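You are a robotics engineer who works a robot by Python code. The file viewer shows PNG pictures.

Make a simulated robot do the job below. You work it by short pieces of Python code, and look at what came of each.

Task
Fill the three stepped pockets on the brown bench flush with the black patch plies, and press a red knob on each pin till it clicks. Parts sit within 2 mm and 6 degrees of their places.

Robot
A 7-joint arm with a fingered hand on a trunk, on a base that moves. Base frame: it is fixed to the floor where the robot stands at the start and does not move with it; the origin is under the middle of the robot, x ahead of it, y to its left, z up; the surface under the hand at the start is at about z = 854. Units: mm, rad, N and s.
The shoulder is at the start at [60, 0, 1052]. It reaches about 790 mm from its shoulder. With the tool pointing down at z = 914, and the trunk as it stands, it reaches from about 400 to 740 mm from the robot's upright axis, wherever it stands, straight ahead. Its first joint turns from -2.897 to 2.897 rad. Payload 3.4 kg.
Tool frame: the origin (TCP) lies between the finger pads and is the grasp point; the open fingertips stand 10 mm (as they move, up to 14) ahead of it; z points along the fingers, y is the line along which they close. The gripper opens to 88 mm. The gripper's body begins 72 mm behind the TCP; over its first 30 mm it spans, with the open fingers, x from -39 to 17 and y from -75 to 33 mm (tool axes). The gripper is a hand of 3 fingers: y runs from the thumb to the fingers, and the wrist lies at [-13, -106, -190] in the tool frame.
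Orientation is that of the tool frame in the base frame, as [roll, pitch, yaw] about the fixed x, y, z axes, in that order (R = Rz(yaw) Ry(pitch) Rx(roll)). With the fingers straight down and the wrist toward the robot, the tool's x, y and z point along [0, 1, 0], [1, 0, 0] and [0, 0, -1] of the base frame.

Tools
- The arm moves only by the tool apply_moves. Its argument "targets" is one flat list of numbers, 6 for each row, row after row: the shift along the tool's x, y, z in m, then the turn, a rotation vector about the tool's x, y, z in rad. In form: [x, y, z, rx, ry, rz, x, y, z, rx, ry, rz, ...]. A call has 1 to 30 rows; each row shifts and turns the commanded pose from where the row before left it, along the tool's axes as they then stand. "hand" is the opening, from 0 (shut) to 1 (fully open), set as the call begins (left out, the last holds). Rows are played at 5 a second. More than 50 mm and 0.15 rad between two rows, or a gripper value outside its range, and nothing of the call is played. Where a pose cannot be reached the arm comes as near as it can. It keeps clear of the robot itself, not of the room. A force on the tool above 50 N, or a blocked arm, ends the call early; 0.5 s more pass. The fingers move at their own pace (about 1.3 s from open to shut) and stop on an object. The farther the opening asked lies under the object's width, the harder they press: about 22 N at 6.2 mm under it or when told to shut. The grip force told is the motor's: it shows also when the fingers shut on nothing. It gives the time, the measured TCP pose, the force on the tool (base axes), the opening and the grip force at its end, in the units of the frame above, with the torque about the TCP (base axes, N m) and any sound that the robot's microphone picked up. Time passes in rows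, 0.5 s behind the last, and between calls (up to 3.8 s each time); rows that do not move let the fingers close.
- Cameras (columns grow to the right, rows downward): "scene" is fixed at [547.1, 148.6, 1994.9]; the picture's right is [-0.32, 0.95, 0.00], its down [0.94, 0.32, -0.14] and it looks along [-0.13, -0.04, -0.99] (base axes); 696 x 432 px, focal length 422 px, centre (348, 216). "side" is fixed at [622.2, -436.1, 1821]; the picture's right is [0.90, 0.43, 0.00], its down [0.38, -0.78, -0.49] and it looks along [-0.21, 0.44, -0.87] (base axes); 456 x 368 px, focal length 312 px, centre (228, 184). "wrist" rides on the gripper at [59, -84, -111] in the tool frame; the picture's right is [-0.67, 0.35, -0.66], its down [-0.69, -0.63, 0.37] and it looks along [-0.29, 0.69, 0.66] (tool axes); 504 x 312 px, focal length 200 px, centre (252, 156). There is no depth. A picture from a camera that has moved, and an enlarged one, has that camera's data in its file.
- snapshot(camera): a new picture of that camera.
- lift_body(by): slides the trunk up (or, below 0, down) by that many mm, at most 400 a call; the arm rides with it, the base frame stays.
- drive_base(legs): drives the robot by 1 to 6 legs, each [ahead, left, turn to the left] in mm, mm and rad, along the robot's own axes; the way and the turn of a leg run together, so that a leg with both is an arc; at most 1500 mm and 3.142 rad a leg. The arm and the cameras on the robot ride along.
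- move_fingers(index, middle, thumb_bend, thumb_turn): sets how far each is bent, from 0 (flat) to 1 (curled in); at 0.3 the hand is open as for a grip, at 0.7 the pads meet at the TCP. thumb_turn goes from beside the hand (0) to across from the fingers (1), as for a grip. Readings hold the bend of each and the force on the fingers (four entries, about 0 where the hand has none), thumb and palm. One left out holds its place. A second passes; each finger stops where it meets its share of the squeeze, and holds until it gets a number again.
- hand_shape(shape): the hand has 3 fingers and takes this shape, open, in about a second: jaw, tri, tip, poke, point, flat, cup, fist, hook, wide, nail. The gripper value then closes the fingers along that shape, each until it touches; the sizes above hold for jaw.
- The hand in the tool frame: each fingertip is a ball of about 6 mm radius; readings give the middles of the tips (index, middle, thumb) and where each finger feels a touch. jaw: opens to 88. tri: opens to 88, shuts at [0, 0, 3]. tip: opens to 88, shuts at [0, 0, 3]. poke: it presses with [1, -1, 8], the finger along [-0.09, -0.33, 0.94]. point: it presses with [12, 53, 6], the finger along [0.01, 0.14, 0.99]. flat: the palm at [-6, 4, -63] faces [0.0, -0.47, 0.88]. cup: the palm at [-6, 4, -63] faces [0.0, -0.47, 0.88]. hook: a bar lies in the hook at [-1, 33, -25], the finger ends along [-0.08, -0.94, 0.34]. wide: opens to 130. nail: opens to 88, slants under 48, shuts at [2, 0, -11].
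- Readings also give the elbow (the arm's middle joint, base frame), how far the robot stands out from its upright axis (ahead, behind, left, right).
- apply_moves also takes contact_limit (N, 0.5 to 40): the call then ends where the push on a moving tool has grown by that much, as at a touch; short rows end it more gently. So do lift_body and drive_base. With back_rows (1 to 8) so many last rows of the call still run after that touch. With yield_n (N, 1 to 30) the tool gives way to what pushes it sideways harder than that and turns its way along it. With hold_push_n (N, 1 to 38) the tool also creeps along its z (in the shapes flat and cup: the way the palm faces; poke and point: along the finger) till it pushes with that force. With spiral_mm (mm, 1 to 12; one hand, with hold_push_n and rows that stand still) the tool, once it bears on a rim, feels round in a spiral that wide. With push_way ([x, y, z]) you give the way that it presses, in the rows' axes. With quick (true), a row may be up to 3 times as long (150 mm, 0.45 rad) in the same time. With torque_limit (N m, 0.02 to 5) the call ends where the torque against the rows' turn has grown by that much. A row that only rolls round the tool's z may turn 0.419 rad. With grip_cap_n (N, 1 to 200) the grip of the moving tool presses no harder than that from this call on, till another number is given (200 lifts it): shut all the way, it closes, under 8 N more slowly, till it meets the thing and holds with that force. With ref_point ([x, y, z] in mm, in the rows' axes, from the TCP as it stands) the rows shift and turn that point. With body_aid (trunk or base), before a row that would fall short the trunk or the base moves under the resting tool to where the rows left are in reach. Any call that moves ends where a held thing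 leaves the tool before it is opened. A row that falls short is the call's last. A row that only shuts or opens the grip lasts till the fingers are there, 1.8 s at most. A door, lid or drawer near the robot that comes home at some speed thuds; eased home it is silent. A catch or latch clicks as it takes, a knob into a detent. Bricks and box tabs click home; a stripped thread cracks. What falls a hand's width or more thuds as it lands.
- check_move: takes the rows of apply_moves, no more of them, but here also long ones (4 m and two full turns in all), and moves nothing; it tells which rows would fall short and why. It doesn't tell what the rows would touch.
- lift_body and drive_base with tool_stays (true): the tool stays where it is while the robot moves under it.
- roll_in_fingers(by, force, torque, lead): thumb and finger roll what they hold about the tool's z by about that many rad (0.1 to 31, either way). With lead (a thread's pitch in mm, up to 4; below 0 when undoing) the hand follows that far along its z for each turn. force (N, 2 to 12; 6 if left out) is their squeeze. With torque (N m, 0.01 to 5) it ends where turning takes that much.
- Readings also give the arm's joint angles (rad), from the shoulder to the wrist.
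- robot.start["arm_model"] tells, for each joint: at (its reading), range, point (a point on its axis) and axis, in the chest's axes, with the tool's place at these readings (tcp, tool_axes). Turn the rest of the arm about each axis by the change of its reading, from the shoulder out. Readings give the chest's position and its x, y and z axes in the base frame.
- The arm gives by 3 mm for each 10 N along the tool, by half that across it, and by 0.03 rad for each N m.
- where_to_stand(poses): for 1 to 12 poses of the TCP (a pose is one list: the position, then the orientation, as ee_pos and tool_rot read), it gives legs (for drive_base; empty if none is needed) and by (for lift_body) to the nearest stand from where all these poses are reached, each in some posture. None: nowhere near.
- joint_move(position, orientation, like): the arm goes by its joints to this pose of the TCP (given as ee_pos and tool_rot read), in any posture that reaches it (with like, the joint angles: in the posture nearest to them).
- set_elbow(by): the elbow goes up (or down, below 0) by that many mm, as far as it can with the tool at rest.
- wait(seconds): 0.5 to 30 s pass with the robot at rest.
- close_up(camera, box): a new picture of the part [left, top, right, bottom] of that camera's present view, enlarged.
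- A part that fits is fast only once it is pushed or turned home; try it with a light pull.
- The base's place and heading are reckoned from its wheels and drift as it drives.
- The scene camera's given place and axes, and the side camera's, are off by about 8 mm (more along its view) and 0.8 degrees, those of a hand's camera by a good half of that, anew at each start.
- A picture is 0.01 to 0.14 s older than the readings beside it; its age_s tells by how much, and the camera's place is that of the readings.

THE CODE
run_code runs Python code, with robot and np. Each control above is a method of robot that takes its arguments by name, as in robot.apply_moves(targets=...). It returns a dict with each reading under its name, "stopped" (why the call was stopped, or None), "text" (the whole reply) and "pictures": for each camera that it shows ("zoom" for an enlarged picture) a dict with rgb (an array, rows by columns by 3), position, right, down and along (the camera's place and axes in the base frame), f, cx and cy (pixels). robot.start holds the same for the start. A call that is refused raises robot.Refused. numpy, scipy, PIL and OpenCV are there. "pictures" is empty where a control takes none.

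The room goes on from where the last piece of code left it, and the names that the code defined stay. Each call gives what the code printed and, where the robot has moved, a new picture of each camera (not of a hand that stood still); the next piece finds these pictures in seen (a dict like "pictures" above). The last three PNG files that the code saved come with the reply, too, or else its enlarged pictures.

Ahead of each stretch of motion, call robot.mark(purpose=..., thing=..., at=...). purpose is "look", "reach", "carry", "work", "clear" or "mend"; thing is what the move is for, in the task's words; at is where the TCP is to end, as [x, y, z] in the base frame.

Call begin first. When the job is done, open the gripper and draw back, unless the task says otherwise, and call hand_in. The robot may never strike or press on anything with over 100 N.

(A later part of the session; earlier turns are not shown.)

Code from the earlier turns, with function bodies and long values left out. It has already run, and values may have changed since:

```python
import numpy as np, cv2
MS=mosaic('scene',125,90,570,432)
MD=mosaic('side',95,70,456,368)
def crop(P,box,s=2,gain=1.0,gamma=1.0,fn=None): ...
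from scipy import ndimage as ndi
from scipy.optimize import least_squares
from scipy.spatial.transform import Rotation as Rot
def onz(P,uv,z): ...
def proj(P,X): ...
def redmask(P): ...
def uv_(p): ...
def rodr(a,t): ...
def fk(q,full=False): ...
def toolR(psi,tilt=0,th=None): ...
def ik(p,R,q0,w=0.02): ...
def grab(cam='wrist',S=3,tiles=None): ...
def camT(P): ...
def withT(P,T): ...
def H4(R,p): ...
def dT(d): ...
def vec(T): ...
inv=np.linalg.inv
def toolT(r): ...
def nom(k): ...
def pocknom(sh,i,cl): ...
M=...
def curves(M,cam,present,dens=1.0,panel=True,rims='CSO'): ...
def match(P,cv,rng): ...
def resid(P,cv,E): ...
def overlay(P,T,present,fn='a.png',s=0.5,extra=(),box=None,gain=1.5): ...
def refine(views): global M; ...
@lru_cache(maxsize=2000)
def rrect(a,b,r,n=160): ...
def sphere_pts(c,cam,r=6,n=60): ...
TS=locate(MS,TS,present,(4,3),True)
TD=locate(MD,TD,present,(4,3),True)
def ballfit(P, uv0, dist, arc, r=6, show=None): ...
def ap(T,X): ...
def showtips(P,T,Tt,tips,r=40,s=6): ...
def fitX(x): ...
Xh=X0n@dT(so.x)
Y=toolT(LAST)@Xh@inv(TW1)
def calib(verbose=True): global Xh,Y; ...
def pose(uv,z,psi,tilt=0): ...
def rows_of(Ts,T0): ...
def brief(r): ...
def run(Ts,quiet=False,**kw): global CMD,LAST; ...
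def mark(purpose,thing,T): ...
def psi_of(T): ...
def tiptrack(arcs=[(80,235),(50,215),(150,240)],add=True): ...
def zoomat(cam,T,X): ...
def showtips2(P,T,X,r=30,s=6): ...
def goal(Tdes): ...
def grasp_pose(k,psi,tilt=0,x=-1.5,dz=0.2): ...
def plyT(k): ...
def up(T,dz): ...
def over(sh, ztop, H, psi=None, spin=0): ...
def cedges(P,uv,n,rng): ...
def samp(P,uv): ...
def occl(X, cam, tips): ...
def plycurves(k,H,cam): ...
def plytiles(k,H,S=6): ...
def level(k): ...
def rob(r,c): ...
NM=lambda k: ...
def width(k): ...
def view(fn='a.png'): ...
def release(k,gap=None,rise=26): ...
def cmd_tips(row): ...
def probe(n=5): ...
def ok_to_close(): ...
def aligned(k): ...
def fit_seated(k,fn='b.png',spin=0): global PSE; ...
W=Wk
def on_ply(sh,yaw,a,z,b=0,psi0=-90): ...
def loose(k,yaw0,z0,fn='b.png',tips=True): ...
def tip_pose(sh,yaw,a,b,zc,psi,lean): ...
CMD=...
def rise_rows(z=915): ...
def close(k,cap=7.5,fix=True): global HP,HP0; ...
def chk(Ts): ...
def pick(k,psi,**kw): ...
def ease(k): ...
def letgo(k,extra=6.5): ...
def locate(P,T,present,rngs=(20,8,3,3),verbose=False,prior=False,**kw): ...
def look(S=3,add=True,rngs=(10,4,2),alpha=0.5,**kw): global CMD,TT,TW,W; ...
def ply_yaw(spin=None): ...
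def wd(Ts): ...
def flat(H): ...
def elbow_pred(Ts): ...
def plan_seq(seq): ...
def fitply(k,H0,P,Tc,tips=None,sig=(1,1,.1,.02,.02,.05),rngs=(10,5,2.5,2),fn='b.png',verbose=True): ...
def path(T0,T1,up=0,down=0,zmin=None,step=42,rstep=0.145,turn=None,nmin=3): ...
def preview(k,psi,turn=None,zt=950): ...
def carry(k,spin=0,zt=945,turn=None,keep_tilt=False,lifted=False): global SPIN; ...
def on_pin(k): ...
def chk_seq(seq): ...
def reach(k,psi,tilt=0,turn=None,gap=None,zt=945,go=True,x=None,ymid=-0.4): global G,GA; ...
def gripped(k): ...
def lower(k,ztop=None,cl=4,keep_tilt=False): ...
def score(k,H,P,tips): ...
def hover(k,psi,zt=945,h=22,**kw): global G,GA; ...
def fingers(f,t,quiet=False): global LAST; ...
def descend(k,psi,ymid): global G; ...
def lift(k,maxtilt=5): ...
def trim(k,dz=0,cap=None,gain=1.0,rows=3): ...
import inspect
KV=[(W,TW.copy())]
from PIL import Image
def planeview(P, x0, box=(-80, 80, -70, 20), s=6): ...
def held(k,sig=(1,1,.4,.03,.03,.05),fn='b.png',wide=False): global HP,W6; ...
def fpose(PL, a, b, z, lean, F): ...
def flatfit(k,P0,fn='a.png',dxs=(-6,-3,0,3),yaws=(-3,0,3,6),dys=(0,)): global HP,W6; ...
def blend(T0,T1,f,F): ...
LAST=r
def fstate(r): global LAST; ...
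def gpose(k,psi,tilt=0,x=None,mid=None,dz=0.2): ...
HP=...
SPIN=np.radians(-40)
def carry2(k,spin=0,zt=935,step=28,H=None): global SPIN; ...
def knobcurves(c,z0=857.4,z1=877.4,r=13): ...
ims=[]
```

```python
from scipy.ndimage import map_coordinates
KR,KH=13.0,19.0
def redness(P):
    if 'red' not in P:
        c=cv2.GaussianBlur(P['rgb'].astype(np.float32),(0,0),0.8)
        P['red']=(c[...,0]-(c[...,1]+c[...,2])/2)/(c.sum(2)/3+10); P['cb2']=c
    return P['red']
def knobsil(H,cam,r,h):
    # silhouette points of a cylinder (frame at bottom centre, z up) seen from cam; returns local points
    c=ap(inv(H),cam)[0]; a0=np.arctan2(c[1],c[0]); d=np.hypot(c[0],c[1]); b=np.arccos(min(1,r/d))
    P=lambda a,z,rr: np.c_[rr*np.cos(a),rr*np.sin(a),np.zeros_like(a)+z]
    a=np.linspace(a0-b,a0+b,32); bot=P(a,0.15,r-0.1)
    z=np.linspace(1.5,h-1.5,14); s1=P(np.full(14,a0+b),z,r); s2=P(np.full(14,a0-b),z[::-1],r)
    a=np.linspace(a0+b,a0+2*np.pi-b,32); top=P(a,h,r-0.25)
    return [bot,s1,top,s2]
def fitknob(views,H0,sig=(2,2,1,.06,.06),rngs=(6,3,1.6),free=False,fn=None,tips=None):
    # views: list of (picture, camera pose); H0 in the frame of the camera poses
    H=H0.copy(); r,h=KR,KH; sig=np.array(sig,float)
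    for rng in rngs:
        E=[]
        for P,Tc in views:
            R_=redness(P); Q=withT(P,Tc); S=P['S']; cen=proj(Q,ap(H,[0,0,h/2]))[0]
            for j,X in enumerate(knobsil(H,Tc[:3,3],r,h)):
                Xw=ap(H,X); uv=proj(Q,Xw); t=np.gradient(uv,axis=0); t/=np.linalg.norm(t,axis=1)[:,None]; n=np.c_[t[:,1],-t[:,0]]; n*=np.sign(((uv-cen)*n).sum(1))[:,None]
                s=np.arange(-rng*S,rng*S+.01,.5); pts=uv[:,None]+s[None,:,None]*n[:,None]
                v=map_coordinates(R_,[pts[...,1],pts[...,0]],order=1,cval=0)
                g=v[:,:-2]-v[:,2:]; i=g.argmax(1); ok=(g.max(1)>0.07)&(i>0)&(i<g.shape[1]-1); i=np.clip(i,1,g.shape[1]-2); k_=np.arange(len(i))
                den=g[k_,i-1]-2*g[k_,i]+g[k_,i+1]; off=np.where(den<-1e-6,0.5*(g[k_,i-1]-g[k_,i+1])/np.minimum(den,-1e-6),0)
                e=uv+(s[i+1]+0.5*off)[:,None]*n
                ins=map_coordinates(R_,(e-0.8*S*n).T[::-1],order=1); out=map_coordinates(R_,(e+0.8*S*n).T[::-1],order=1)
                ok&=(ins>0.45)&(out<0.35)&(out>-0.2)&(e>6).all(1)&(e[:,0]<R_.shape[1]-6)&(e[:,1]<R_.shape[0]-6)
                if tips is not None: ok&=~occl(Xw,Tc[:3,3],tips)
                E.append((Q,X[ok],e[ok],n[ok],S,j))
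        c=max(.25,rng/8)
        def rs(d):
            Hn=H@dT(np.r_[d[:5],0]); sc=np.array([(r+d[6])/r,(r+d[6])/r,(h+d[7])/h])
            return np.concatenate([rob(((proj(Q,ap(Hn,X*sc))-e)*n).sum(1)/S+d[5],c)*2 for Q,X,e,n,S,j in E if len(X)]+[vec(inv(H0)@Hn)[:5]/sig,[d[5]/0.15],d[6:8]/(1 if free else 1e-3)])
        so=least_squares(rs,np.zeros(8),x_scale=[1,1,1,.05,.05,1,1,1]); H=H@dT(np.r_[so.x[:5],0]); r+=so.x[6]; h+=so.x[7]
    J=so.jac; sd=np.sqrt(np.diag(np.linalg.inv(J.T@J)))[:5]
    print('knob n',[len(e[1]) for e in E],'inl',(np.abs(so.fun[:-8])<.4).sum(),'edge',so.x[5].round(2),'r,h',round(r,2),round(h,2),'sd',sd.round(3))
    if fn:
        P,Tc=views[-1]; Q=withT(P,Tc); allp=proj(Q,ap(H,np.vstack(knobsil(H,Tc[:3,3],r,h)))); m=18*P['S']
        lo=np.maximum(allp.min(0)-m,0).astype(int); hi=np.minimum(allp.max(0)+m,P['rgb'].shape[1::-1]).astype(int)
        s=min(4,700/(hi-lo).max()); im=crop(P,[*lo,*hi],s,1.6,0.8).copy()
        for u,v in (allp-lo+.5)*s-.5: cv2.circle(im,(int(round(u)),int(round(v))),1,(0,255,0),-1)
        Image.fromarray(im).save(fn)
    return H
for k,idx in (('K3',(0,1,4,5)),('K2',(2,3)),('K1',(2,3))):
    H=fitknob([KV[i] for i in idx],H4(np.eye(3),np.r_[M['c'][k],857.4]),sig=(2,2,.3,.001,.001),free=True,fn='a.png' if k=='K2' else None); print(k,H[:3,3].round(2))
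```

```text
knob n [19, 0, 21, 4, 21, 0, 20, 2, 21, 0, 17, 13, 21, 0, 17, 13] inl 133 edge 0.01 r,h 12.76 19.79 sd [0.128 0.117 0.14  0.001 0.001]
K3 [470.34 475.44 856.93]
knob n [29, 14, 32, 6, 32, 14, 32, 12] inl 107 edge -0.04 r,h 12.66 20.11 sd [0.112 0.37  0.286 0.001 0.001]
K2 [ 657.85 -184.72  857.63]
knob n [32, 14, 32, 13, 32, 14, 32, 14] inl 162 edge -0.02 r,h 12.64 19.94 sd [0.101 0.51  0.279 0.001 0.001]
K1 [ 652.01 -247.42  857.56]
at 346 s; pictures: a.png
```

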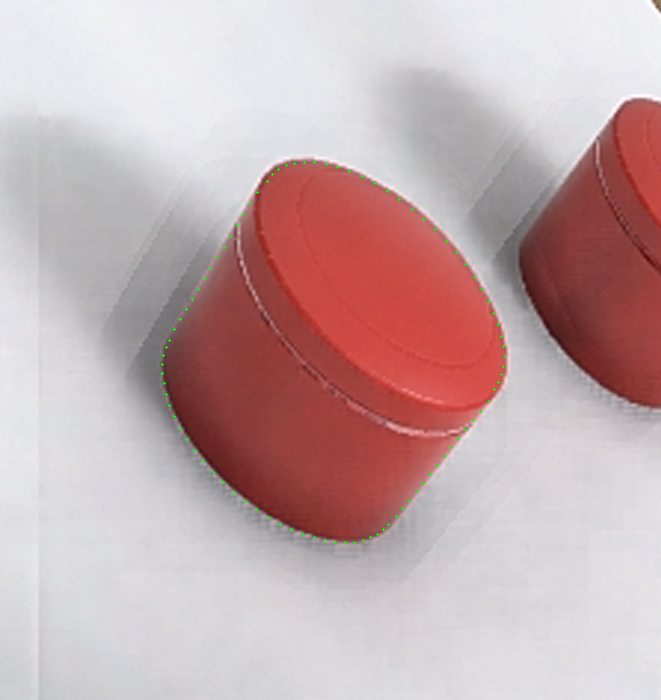

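```python
def redness(P):
    if 'red' not in P or 'lin' not in P:
        c=cv2.GaussianBlur(P['rgb'].astype(np.float32),(0,0),0.8)
        P['lin']=(c[...,0]-(c[...,1]+c[...,2])/2)/60; P['red']=P['lin']*60/(c.sum(2)/3+10)
    return P['red']
src=inspect.getsource(fitknob).replace("v=map_coordinates(R_,","v=map_coordinates(P['lin'],").replace("(g.max(1)>0.07)","(g.max(1)>0.04)").replace("d[5]/0.15","d[5]/0.25")
exec(src)
KH=20.0; KP={}
for k,idx in (('K3',(0,1,4,5)),('K2',(2,3)),('K1',(2,3))):
    H=fitknob([KV[i] for i in idx],H4(np.eye(3),np.r_[M['c'][k],857.4]),sig=(2,2,.3,.001,.001),free=True); print(k,H[:3,3].round(2)); KP[k]=H[:2,3].copy()
KZ=15.0
def kpose(c,psi,zb=857.4):
    R=toolR(psi,0,0); return H4(R,np.r_[c,zb]-R@np.array([-2,0.6,KZ]))
def ktiles(H,S=6):
    Q=withT(dict(rgb=np.zeros((2,2,3),np.uint8),f=200.5*S,cx=252*S,cy=156*S),Xh)
    uv=proj(Q,ap(H,np.vstack(knobsil(H,Xh[:3,3],KR,KH)))); lo=uv.min(0)-110; hi=uv.max(0)+110
    return {(i,j) for i in range(int(lo[0]//504),int(hi[0]//504)+1) for j in range(int(lo[1]//312),int(hi[1]//312)+1)}
def seeknob(H0,sig=(2,2,1,.06,.06),fn='a.png'):
    global WK
    WK=grab('wrist',6,ktiles(H0)); H=fitknob([(WK,Xh)],H0,sig=sig,fn=fn,tips=np.array(LAST['fingertips']))
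    T=TT@H; print('knob in tool',H[:3,3].round(2),'axis',np.degrees(H[:2,2]).round(1),'| table',T[:3,3].round(2),'tilt',np.degrees(T[:2,2]).round(1)); return H
G=kpose(KP['K3'],-70)
Ts=rise_rows(922); mark('clear',NM('C6'),Ts[-1]); run(Ts,quiet=True,grip_cap_n=200)
mark('reach','red knob',Y@G)
r=robot.hand_shape(shape='jaw'); LAST=r; GMAX=88
T1=Y@G; Ts=path(CMD,up(T1,22),up=12,down=35)+[up(T1,12),up(T1,5),up(T1,1.5),T1]
c=chk(Ts)
if 'every row is in reach' in c['text']:
    run(Ts[:-4],hand=44/88); print(LAST['fingertips'])
    look(3); HK=seeknob(inv(TT)@H4(np.eye(3),np.r_[KP['K3'],857.4]),sig=(2,2,.3,.003,.003))
```

```text
knob n [19, 0, 20, 3, 20, 0, 20, 2, 20, 0, 17, 10, 21, 0, 17, 10] inl 135 edge 0.04 r,h 12.91 19.79 sd [0.13  0.122 0.151 0.001 0.001]
K3 [470.34 475.54 857.01]
knob n [29, 14, 32, 4, 32, 14, 32, 5] inl 112 edge -0.09 r,h 12.86 20.15 sd [0.122 0.377 0.285 0.001 0.001]
K2 [ 657.87 -184.64  857.64]
knob n [32, 14, 32, 13, 32, 14, 32, 13] inl 163 edge 0.0 r,h 12.8 20.05 sd [0.104 0.526 0.279 0.001 0.001]
K1 [ 651.99 -247.37  857.55]
12 rows: every row is in reach
t 351.3 stop None F [0.6, -0.4, 0.2] gap 43.2 grip 0.0 ff [0.0, 0.0, 0.0, 0.0, 0.1, 0.0] tips [[5.3, 27.9, 2.7], [-9.0, 28.6, 2.8], [0.0, -28.2, 1.8]]
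  q [1.588, -1.026, 2.161, 1.353, 0.211, 1.368, 1.899] chest z 1052.6 meas-cmd [0.145, 0.415, 0.72, -0.003, -0.002, -0.002] uvz [472.3 476.4 893.7]
[[5.3, 27.9, 2.7], [-9.0, 28.6, 2.8], [0.0, -28.2, 1.8]]
locate n 125 of 127 med 0.06   seen-cmd [0.665, 0.003, 1.196, -0.001, -0.002, -0.001]
knob n [0, 0, 0, 0] inl 0 edge 0.0 r,h 13.0 20.0 sd [2.    2.    0.3   0.003 0.003]
knob in tool [-2.58  0.57 35.79] axis [-0.1  0. ] | table [470.34 475.54 857.4 ] tilt [ 0. -0.]
at 351 s; pictures: scene, wrist, side, a.png
```

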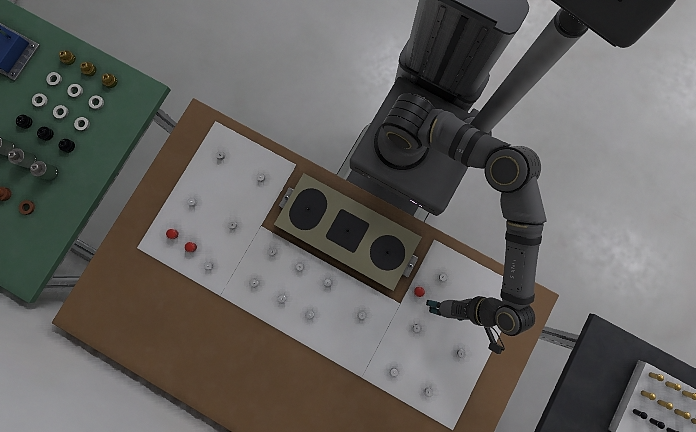

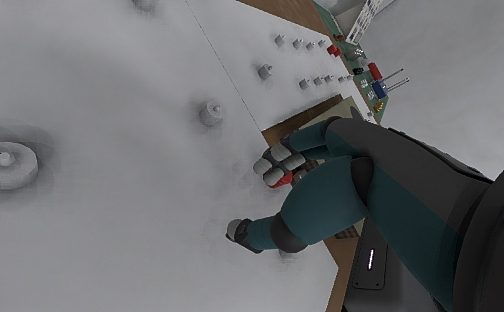

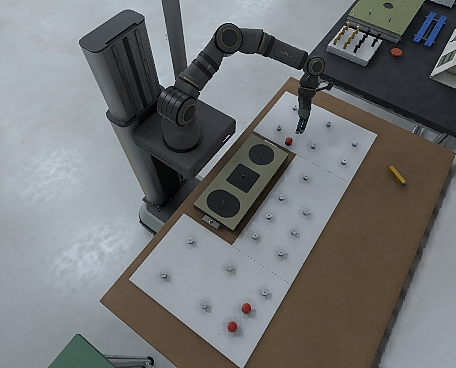

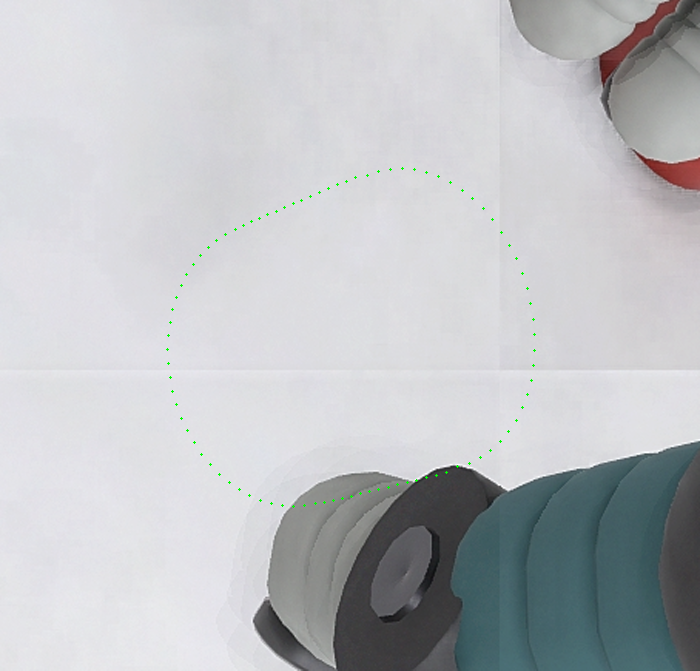

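```python
def redblob(cam,T,X,S=6):
    p=zoomat_big(cam,T,X); return p
def zoom_fixed(cam,T,X,frac=10):
    P0={'scene':MS,'side':MD}[cam]; u,v=(proj(withT(P0,T),X)[0]+0.5)/6
    H,Wd=P0['rgb'].shape[:2]; w,h=Wd/36,H/36
    p=robot.close_up(camera=cam,box=[u-w/2,v-h/2,u+w/2,v+h/2])['pictures']['zoom']; p['S']=6; return p
ims=[]
X=np.array([470,405,867.])
vs=[]
for cam,T in (('scene',TS),('side',TD)):
    p=zoom_fixed(cam,T,X); Q=withT(p,T); R_=redness(p); m=(R_>0.45)
    lab,n=ndi.label(m); j=np.argmax(ndi.sum(m,lab,range(1,n+1)))+1; cy,cx=ndi.center_of_mass(lab==j)
    print(cam,onz(Q,[cx,cy],867.4).round(1),(lab==j).sum()); ims.append(cv2.resize(p['rgb'],(600,int(600*p['rgb'].shape[0]/p['rgb'].shape[1]))))
Image.fromarray(np.vstack(ims)).save('a.png')
for k in ('K1','K2'):
    X=np.r_[KP[k],867.4]; p=zoom_fixed('scene',TS,X); Q=withT(p,TS); m=redness(p)>0.45; lab,n=ndi.label(m)
    for j in range(1,n+1):
        if (lab==j).sum()>300: cy,cx=ndi.center_of_mass(lab==j); print(k,onz(Q,[cx,cy],867.4).round(1))
Image.fromarray(crop(W,[650,330,1050,700],2,1.6,0.8)).save('b.png')
print({k:M['c'][k].round() for k in M['c']})
```

```text
scene [[465.4 407.  867.4]] 2868
side [[465.7 405.8 867.4]] 1690
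K1 [[ 651.7 -248.4  867.4]]
K1 [[ 657.7 -185.8  867.4]]
K2 [[ 651.7 -248.4  867.4]]
K2 [[ 657.7 -185.8  867.4]]
{'C1': array([657., 184.]), 'C2': array([677., 544.]), 'C3': array([562.,  13.]), 'C4': array([ 402., -117.]), 'C5': array([592., 304.]), 'C6': array([552., 573.]), 'O1': array([562.,  98.]), 'O2': array([657.,  13.]), 'O3': array([677., 444.]), 'O4': array([ 552., -247.]), 'O5': array([402., 573.]), 'O6': array([ 552., -117.]), 'S1': array([657.,  98.]), 'S2': array([562., 184.]), 'S3': array([ 677., -117.]), 'S4': array([402., 443.]), 'S5': array([ 402., -247.]), 'S6': array([552., 444.]), 'K1': array([ 652., -248.]), 'K2': array([ 658., -185.]), 'K3': array([469., 476.]), 'PC': array([417., 284.]), 'PS': array([417., 164.]), 'PO': array([417.,  44.])}
at 351 s; pictures: a.png, b.png
```

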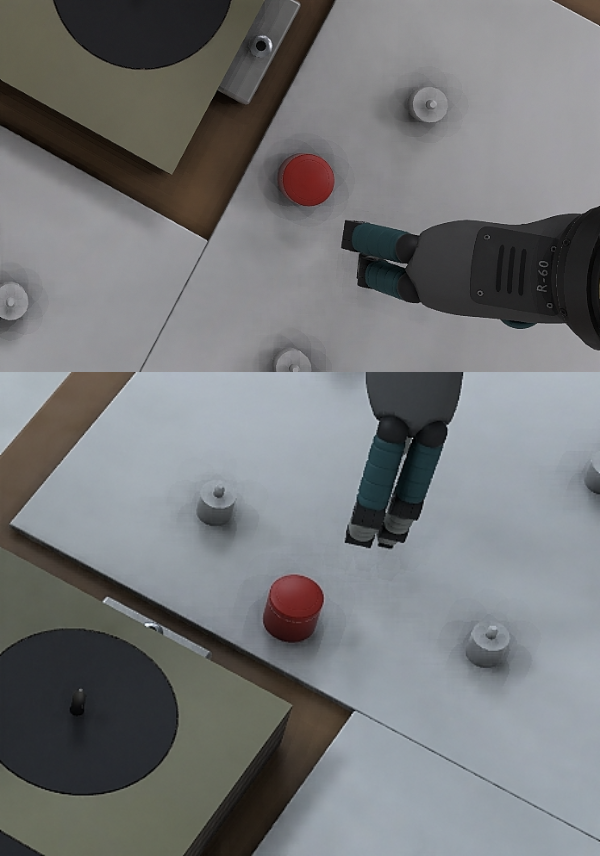

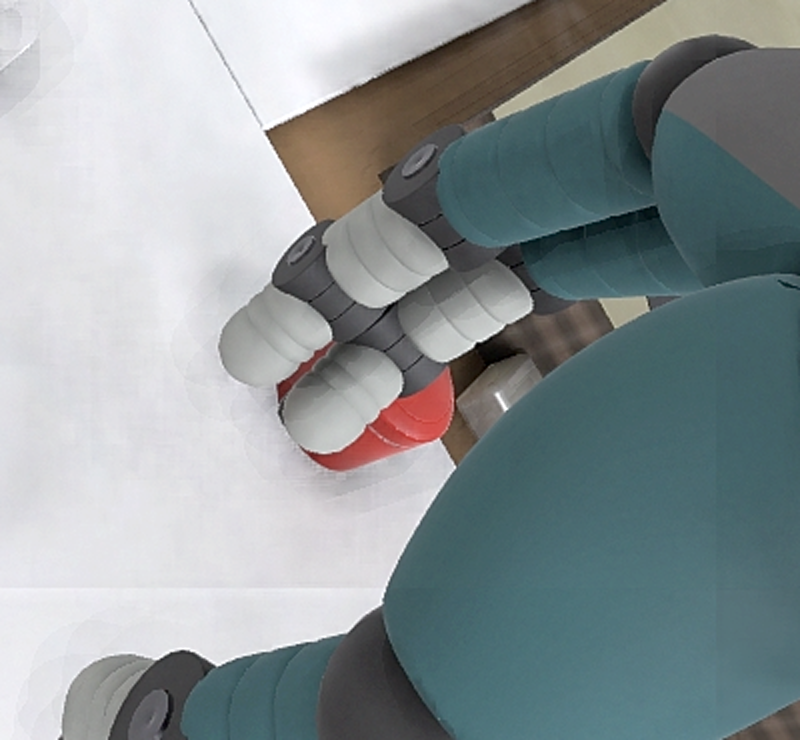

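```python
KP['K3']=np.array([465.9,406.4]); G=kpose(KP['K3'],-70); T1=Y@G
mark('reach','red knob',T1)
Ts=path(CMD,up(T1,20),up=8,down=10,step=28)
c=chk(Ts)
if 'every row is in reach' in c['text']:
    run(Ts)
    look(3); HK=seeknob(inv(TT)@H4(np.eye(3),np.r_[KP['K3'],857.4]),sig=(2,2,.3,.003,.003))
```

```text
4 rows: every row is in reach
t 352.5 stop None F [-0.6, -0.8, 0.3] gap 43.2 grip 0.1 ff [0.1, 0.0, 0.0, 0.0, 0.0, 0.0] tips [[5.3, 27.9, 2.7], [-9.0, 28.6, 2.8], [0.0, -28.2, 1.8]]
  q [1.494, -0.892, 2.086, 1.691, 0.155, 1.175, 1.836] chest z 1051.9 meas-cmd [1.122, 0.015, -1.248, -0.001, -0.002, -0.002] uvz [468.6 408.  893.6]
locate n 137 of 138 med 0.05   seen-cmd [0.455, -0.325, -0.582, 0.001, -0.002, -0.001]
knob n [28, 0, 23, 12] inl 62 edge -0.11 r,h 13.0 20.0 sd [0.11  0.25  0.294 0.003 0.003]
knob in tool [-2.34  0.8  35.6 ] axis [-0.1 -0. ] | table [465.86 406.55 857.37] tilt [-0. -0.]
at 352 s; pictures: scene, wrist, side, a.png
```

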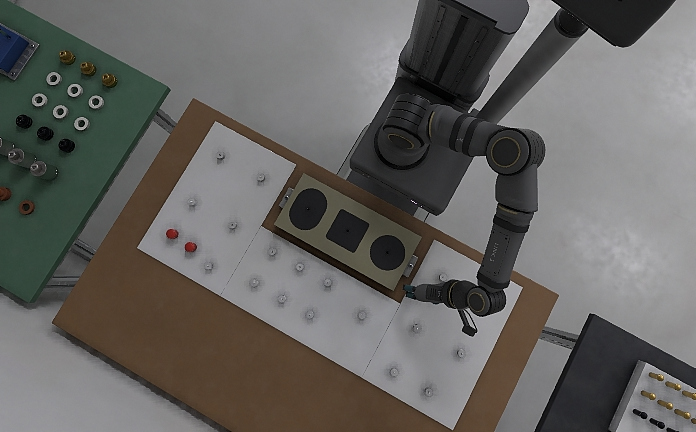

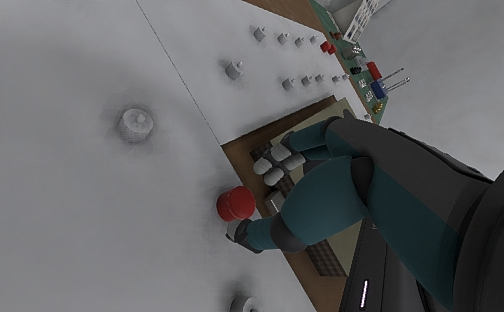

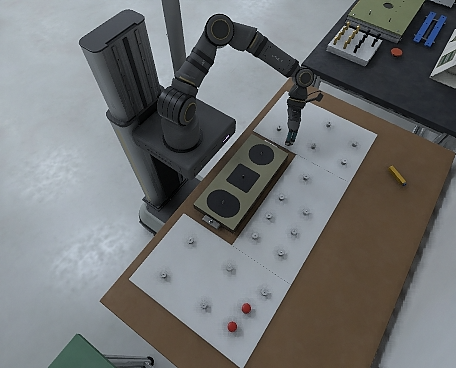

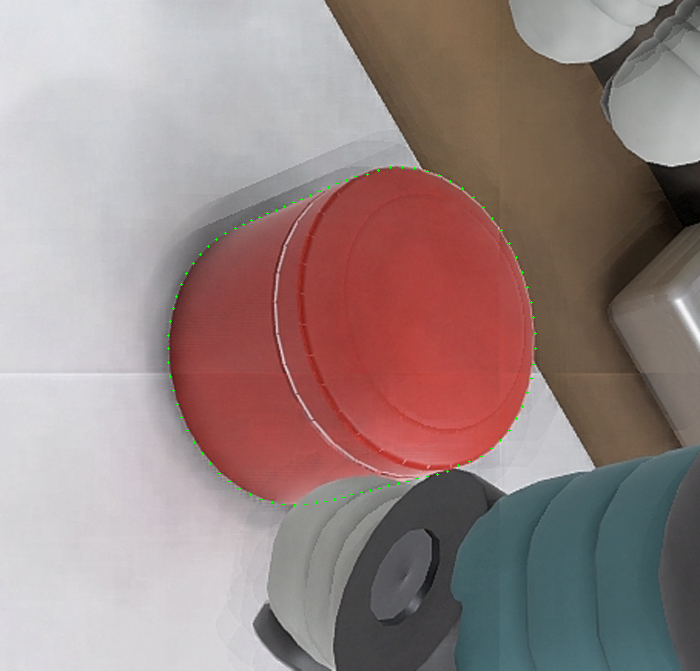

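```python
def kgrip(c,psi,cap=15):
    global G,HK,HK0
    G=kpose(c,psi); T1=Y@G
    mark('reach','red knob',T1); run([up(T1,12),up(T1,5),up(T1,1.2),T1]); look(3)
    print('off grasp',vec(inv(G)@TT).round(3))
    HK=seeknob(inv(TT)@H4(np.eye(3),np.r_[c,857.4]),sig=(2,2,.3,.003,.003),fn=None)
    if np.linalg.norm(HK[:2,3]-[-2,0.6])>3 or LAST['stopped']: return False
    run([CMD],hand=0,grip_cap_n=cap)
    if LAST['finger forces'][4]<0.6*cap: run([CMD]*2)
    look(3,add=False,alpha=0); HK=seeknob(HK,sig=(2,2,.5,.04,.04)); HK0=HK.copy(); print(LAST.get('touch'))
    return True
kgrip((TT@HK)[:2,3],-70)
```

```text
t 353.5 stop None F [0.9, -0.3, -0.6] gap 43.2 grip 0.0 ff [0.0, 0.0, 0.1, 0.0, 0.0, 0.0] tips [[5.3, 27.9, 2.7], [-9.0, 28.6, 2.8], [0.0, -28.2, 1.8]]
  q [1.506, -0.934, 2.112, 1.698, 0.185, 1.136, 1.845] chest z 1051.9 meas-cmd [-1.449, -0.428, 1.368, -0.003, -0.002, -0.002] uvz [466.  407.7 871. ]
locate n 142 of 145 med 0.06   seen-cmd [-0.27, 0.076, -0.008, -0.001, -0.002, -0.001]
off grasp [-0.243  0.086 -0.026 -0.001 -0.002 -0.001]
knob n [26, 7, 32, 14] inl 75 edge -0.17 r,h 13.0 20.0 sd [0.11  0.283 0.289 0.003 0.003]
knob in tool [-1.69  0.46 15.08] axis [-0.1  0.1] | table [465.88 406.6  857.35] tilt [-0. -0.]
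t 355.5 stop None F [0.7, 0.5, -0.2] gap 19.2 grip 14.9 ff [7.8, 5.1, 0.0, 0.1, 13.3, 0.0] tips [[5.4, 13.8, 2.9], [-10.3, 14.9, 3.0], [-0.3, -17.2, 1.8]]
  q [1.506, -0.934, 2.114, 1.698, 0.185, 1.134, 1.845] chest z 1051.9 meas-cmd [-1.293, -0.566, 1.873, -0.002, -0.001, -0.002] uvz [466.  407.8 870.5]
locate n 143 of 150 med 0.12   seen-cmd [-0.263, 0.22, 0.708, -0.0, -0.002, -0.001]
knob n [16, 0, 23, 13] inl 50 edge -0.06 r,h 13.0 20.0 sd [0.23  0.525 0.455 0.032 0.016]
knob in tool [-3.19 -0.52 15.11] axis [0.4 0.8] | table [464.07 406.79 856.61] tilt [ 0.8 -0.5]
[[3.3, 11.0, 2.7], [-8.7, 10.8, 2.4], [-0.5, -13.3, 2.7]]
at 356 s; pictures: scene, wrist, side, a.png
```

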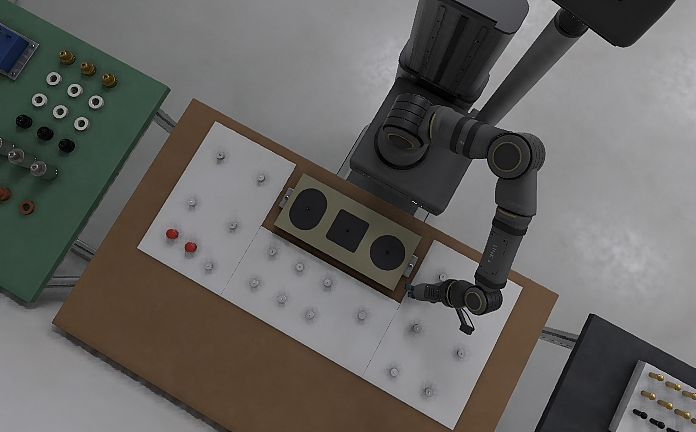

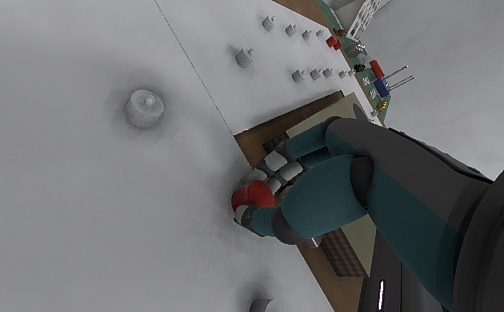

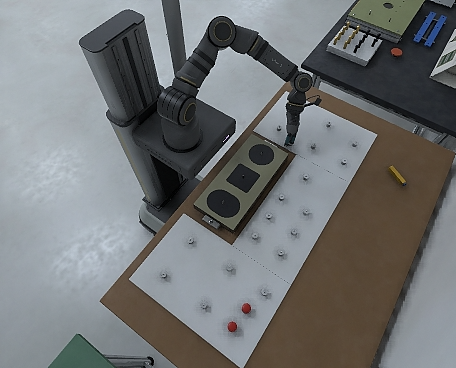

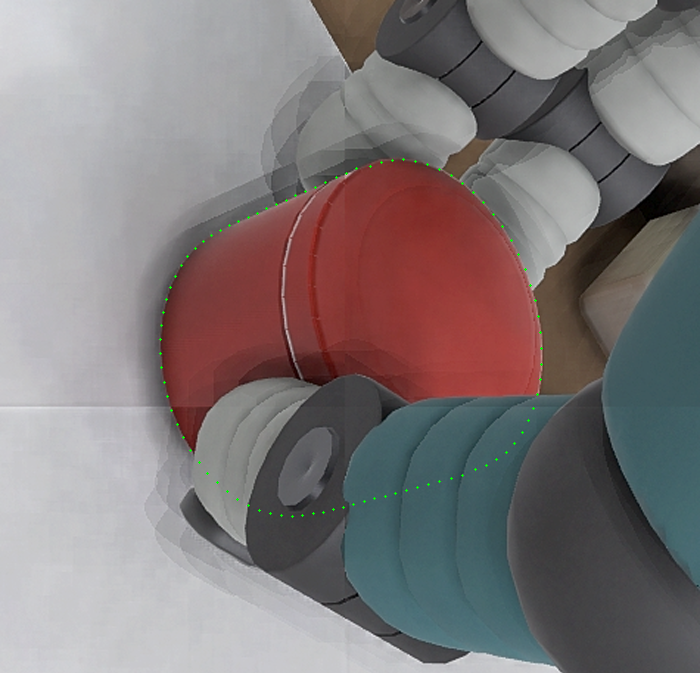

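```python
def touch_centre():
    t=np.array(LAST['touch'],float)[:,:2]
    return least_squares(lambda c: np.linalg.norm(t-c,axis=1)-12.9,[-2,0.]).x
def kover(sh,zb,H,psi):
    R=toolR(psi,0,0); a=R@H[:3,2]; R=Rot.from_rotvec(np.cross(a,[0,0,1.])).as_matrix()@R
    return H4(R,np.r_[M['c']['P'+sh],zb]-R@H[:3,3])
def upright(H): 
    z=H[:3,2]; return H4(Rot.from_rotvec(np.cross(z,[0,0,-1.])).as_matrix()@H[:3,:3],H[:3,3])
def kcarry(sh,psi,zt=935):
    global HK
    T1=Y@kover(sh,906,upright(HK),psi)
    Ts=[up(CMD,6),up(CMD,20)]; Ts+=path(Ts[-1],T1,up=zt-877,down=zt-906-4)
    c=chk(Ts); print(np.array([(inv(Y)@T@HK)[:3,3] for T in Ts]).round().tolist())
    if 'every row is in reach' not in c['text']: return False
    mark('carry','red knob',T1); run(Ts); look(3)
    HK=seeknob(HK,sig=(1,1,.4,.04,.04)); print('touch centre',touch_centre().round(2),LAST['touch'],'off pin',((TT@HK)[:2,3]-M['c']['P'+sh]).round(2))
    return not LAST['stopped']
print(touch_centre())
HK[:3,3]=[-2.8,-0.7,14.6]
kcarry('C',-70)
```

```text
[-2.5019377  -0.53244528]
9 rows: every row is in reach
[[465.0, 407.0, 864.0], [465.0, 407.0, 878.0], [464.0, 407.0, 889.0], [462.0, 401.0, 913.0], [451.0, 372.0, 929.0], [438.0, 339.0, 931.0], [425.0, 306.0, 927.0], [418.0, 285.0, 916.0], [417.0, 284.0, 906.0]]
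t 357.9 stop None F [-0.1, -0.1, -0.1] gap 18.7 grip 15.1 ff [7.6, 5.7, 0.1, 0.0, 12.8, 0.0] tips [[5.4, 13.8, 2.9], [-10.3, 14.9, 3.0], [-1.0, -15.4, 1.4]]
  q [1.136, -0.536, 1.73, 2.243, -0.122, 0.965, 1.861] chest z 1051.6 meas-cmd [0.595, 0.358, 0.415, -0.003, 0.0, -0.002] uvz [420.4 283.7 920.2]
locate n 345 of 345 med 0.14   seen-cmd [-0.578, 0.433, -0.467, -0.0, -0.001, -0.001]
knob n [20, 0, 22, 14] inl 55 edge -0.14 r,h 13.0 20.0 sd [0.191 0.437 0.354 0.031 0.014]
knob in tool [-3.1  -0.8  14.65] axis [-0.6  1.1] | table [416.07 282.88 906.44] tilt [-0.1 -1.2]
touch centre [-3.49 -0.27] [[3.4, 10.7, 3.0], [-8.1, 12.0, 3.2], [-1.1, -13.2, 1.5]] off pin [-0.74 -0.63]
at 358 s; pictures: scene, wrist, side, a.png
```

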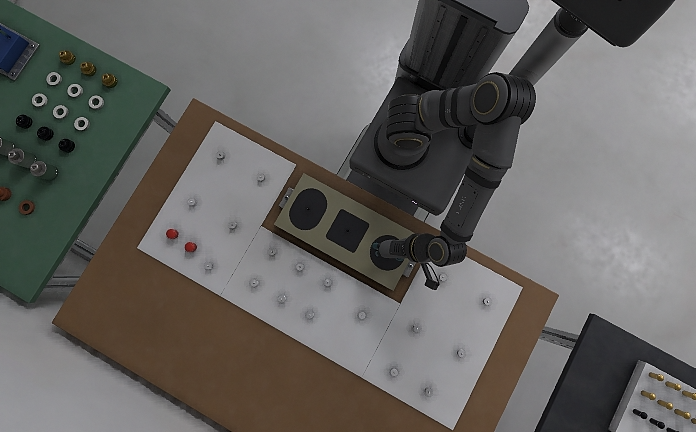

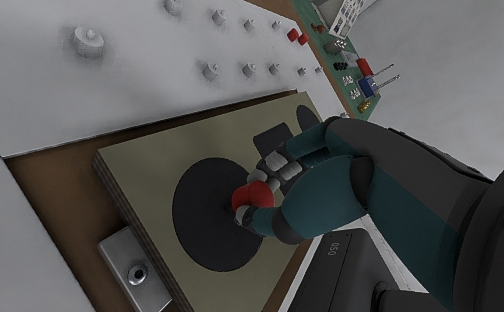

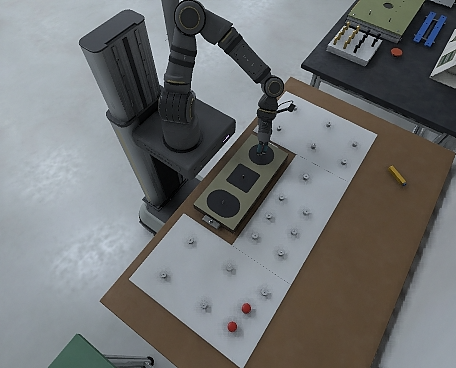

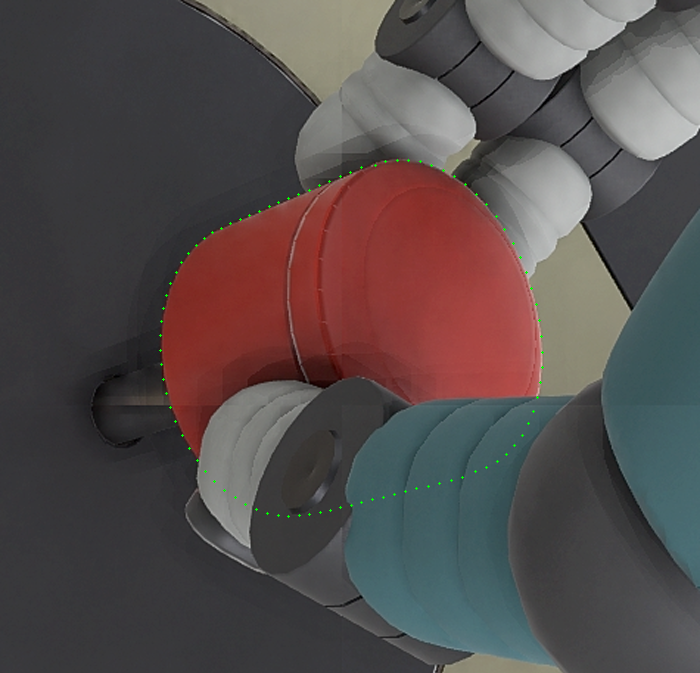

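```python
def klower(sh,psi,zb=884.0,cl=7):
    H=upright(HK); Tb=Y@kover(sh,zb,H,psi)
    zs=[903,900,896.5,893,889.5,886.5,zb]
    mark('carry','red knob',Tb); r=run([up(Tb,z-zb) for z in zs],contact_limit=cl)
    print([l for l in r['text'].split('\n') if 'sound' in l.lower() or 'click' in l.lower() or 'stop' in l.lower()])
    kcheck(sh)
def kcheck(sh):
    global HK
    look(3,add=False,alpha=0); HK=seeknob(HK,sig=(1,1,.7,.04,.04)); print('touch',LAST.get('touch'),'off pin',((TT@HK)[:2,3]-M['c']['P'+sh]).round(2),'moment',LAST['moment'])
klower('C',-70); print(LAST['text'])
```

```text
t 359.7 stop None F [-0.4, -0.1, 4.4] gap 18.6 grip 15.1 ff [8.2, 6.8, 0.1, 0.0, 13.9, 0.0] tips [[4.7, 12.5, 3.0], [-8.3, 15.2, 3.4], [0.4, -17.1, 2.0]]
  q [1.208, -0.586, 1.819, 2.257, -0.077, 0.897, 1.869] chest z 1051.7 meas-cmd [0.622, 0.222, -1.45, -0.003, 0.006, -0.001] uvz [420.7 283.8 900.1]
   heard snap
[]
locate n 334 of 335 med 0.12   seen-cmd [-0.069, -0.328, -1.065, -0.002, 0.006, -0.001]
knob n [19, 0, 23, 13] inl 54 edge -0.0 r,h 13.0 20.0 sd [0.221 0.564 0.528 0.031 0.014]
knob in tool [-2.89 -0.82 14.74] axis [-0.2  1.1] | table [416.91 283.88 884.96] tilt [-0.2 -1.1]
touch [[2.8, 11.4, 2.4], [-8.1, 10.6, 2.3], [0.3, -13.1, 2.4]] off pin [0.1  0.37] moment [-0.03, -0.02, -0.01]
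time: 359.7
ee_pos: [458.7, 212.6, 897.7]
tool_rot: [3.139, -0.005, 0.192]
force: [-0.4, -0.1, 4.4]
moment: [-0.03, -0.02, -0.01]
finger_gap: 18.6
gripper_force: 15.1
shape: jaw
bend: [0.64, 0.62, 0.6, 1.0]
finger forces: [8.2, 6.8, 0.1, 0.0, 13.9, 0.0]
fingertips: [[4.7, 12.5, 3.0], [-8.3, 15.2, 3.4], [0.4, -17.1, 2.0]]
touch: [[2.8, 11.4, 2.4], [-8.1, 10.6, 2.3], [0.3, -13.1, 2.4]]
joint angles: [1.208, -0.586, 1.819, 2.257, -0.077, 0.897, 1.869]
elbow: [168.1, 303.8, 1262.3]
joints allow a turn about the tool's z of: [2.443, -0.175]
trunk travel left (down, up): [-525.0, 65.0]
robot x, y, heading: [107.3, 165.0, -0.171]
stands out: [375.0, 277.0, 275.0, 281.0]
chest position: [103.6, 162.9, 1051.7]
chest axes: [[0.9853, -0.1709, 0.0008], [0.171, 0.9853, -0.001], [-0.0006, 0.0011, 1.0]]
heard: snap
at 360 s; pictures: scene, wrist, side, a.png
```

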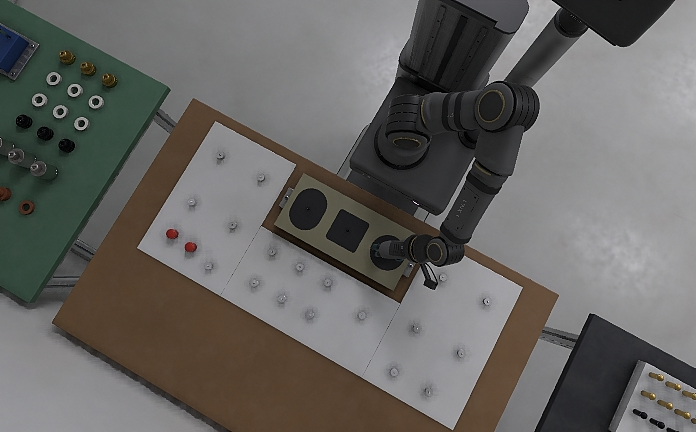

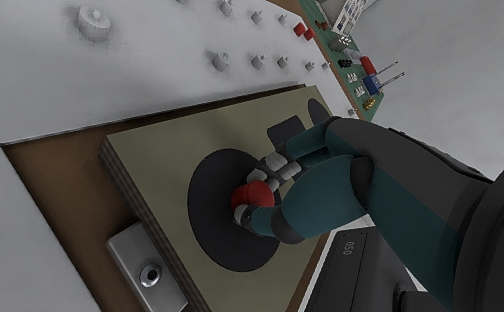

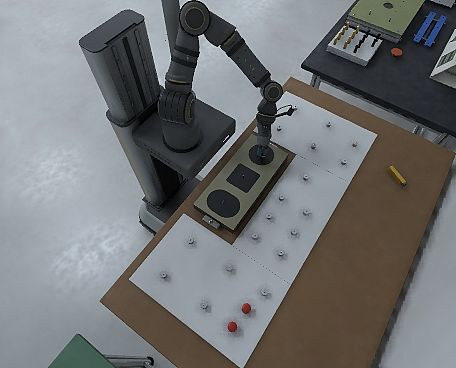

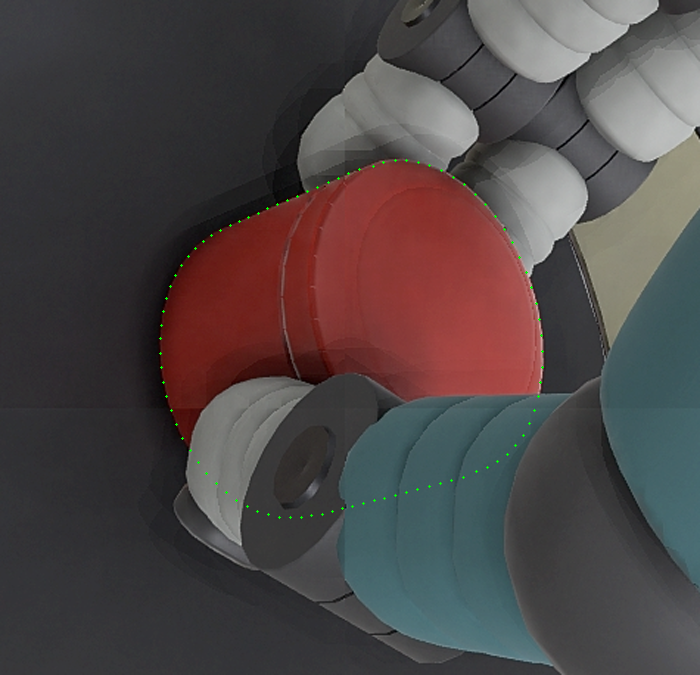

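```python
def kpress(sh,dz=1.8):
    mark('work','red knob',up(CMD,-dz)); run([up(CMD,-dz),up(CMD,-dz),up(CMD,-dz)],contact_limit=12); kcheck(sh)
def kpull(sh,pull=4.0):
    f=LAST['force'][2]; dz=0.3*(f+pull)+0.3
    mark('work','red knob',up(CMD,dz)); run([up(CMD,dz*0.6),up(CMD,dz),up(CMD,dz),up(CMD,dz)]); kcheck(sh)
kpress('C'); kpull('C')
```

```text
t 360.5 stop None F [0.4, 0.6, 9.2] gap 18.7 grip 15.4 ff [8.8, 7.4, 0.0, 0.0, 14.6, 0.1] tips [[4.7, 12.5, 3.0], [-8.3, 15.2, 3.4], [0.4, -17.1, 2.0]]
  q [1.211, -0.59, 1.822, 2.257, -0.075, 0.895, 1.869] chest z 1052.0 meas-cmd [0.795, -0.152, -2.35, -0.005, 0.006, -0.001] uvz [420.7 284.2 899.2]
locate n 334 of 336 med 0.12   seen-cmd [-0.074, -0.235, -2.124, -0.002, 0.006, -0.001]
knob n [18, 0, 23, 13] inl 52 edge 0.07 r,h 13.0 20.0 sd [0.222 0.566 0.527 0.031 0.014]
knob in tool [-3.15 -0.56 14.47] axis [-0.2  1.1] | table [416.79 283.44 884.49] tilt [-0.2 -1. ]
touch [[3.0, 10.9, 3.0], [-8.5, 11.0, 2.4], [-0.7, -13.1, 2.3]] off pin [-0.02 -0.06] moment [-0.01, 0.02, 0.01]
t 361.4 stop None F [0.2, -0.9, 0.2] gap 18.6 grip 14.8 ff [8.5, 6.7, 0.1, 0.0, 13.6, 0.0] tips [[4.7, 12.5, 3.0], [-8.3, 15.2, 3.4], [0.4, -17.1, 2.0]]
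  q [1.204, -0.586, 1.815, 2.257, -0.077, 0.899, 1.868] chest z 1051.8 meas-cmd [0.074, -0.088, 1.611, -0.003, 0.006, -0.001] uvz [420.  283.9 899.5]
locate n 333 of 337 med 0.11   seen-cmd [-0.082, -0.24, 1.135, -0.002, 0.005, -0.001]
knob n [19, 0, 23, 14] inl 56 edge -0.05 r,h 13.0 20.0 sd [0.22  0.557 0.532 0.031 0.014]
knob in tool [-2.78 -0.99 14.83] axis [0.  0.8] | table [416.96 283.98 885.13] tilt [-0.  -0.7]
touch [[2.4, 11.2, 3.0], [-8.1, 10.9, 2.5], [-0.5, -12.9, 2.3]] off pin [0.15 0.48] moment [-0.05, 0.01, 0.0]
at 361 s; pictures: scene, wrist, side, a.png
```

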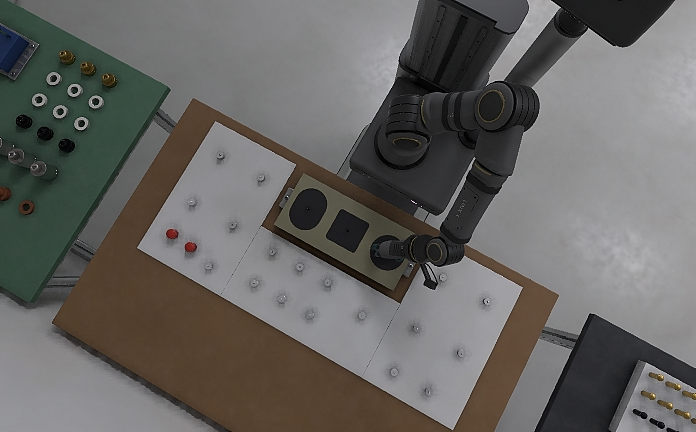

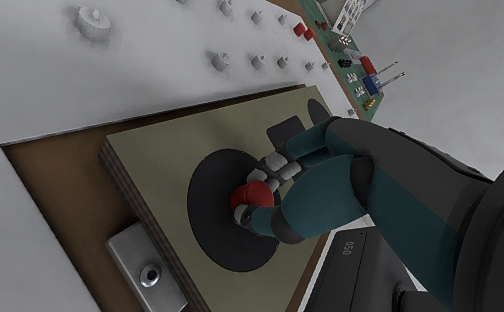

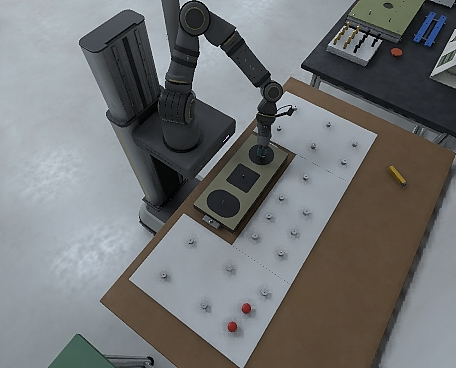

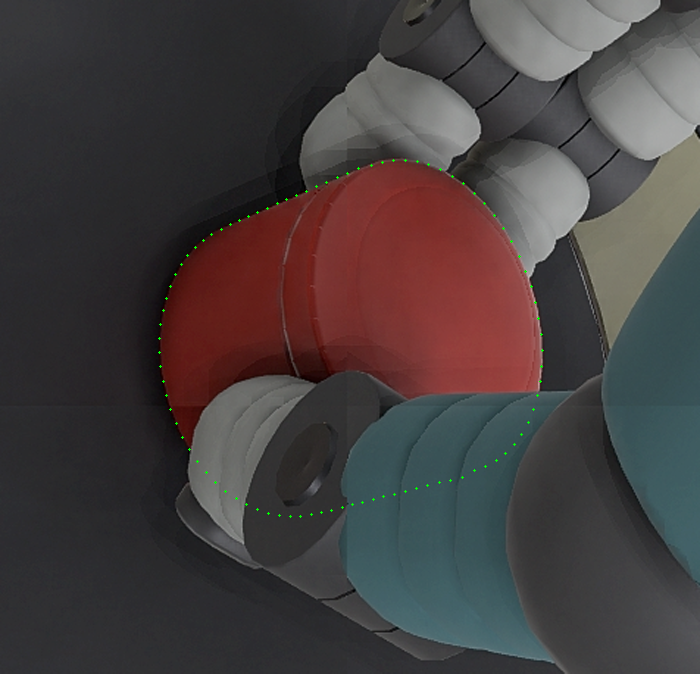

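```python
mark('work','red knob',up(CMD,1.5)); run([up(CMD,1.5)]*4); kcheck('C')
```

```text
t 362.3 stop None F [-0.2, -0.6, -4.8] gap 18.3 grip 14.7 ff [8.0, 6.1, 0.0, 0.1, 12.9, 0.1] tips [[4.7, 12.5, 3.0], [-8.3, 15.2, 3.4], [0.4, -17.1, 2.0]]
  q [1.201, -0.585, 1.812, 2.257, -0.079, 0.901, 1.868] chest z 1050.7 meas-cmd [0.191, -0.167, 1.511, -0.003, 0.006, -0.001] uvz [420.1 284.  901.1]
locate n 335 of 336 med 0.12   seen-cmd [-0.066, -0.236, 1.989, -0.002, 0.005, -0.001]
knob n [19, 0, 23, 14] inl 55 edge -0.1 r,h 13.0 20.0 sd [0.22  0.555 0.532 0.031 0.014]
knob in tool [-2.61 -1.24 15.14] axis [-0.1  0.7] | table [417.05 284.28 885.47] tilt [-0.1 -0.7]
touch [[2.3, 10.7, 2.9], [-8.2, 10.7, 3.3], [-0.6, -13.7, 2.0]] off pin [0.24 0.78] moment [-0.06, -0.03, -0.01]
at 362 s; pictures: scene, wrist, side, a.png
```

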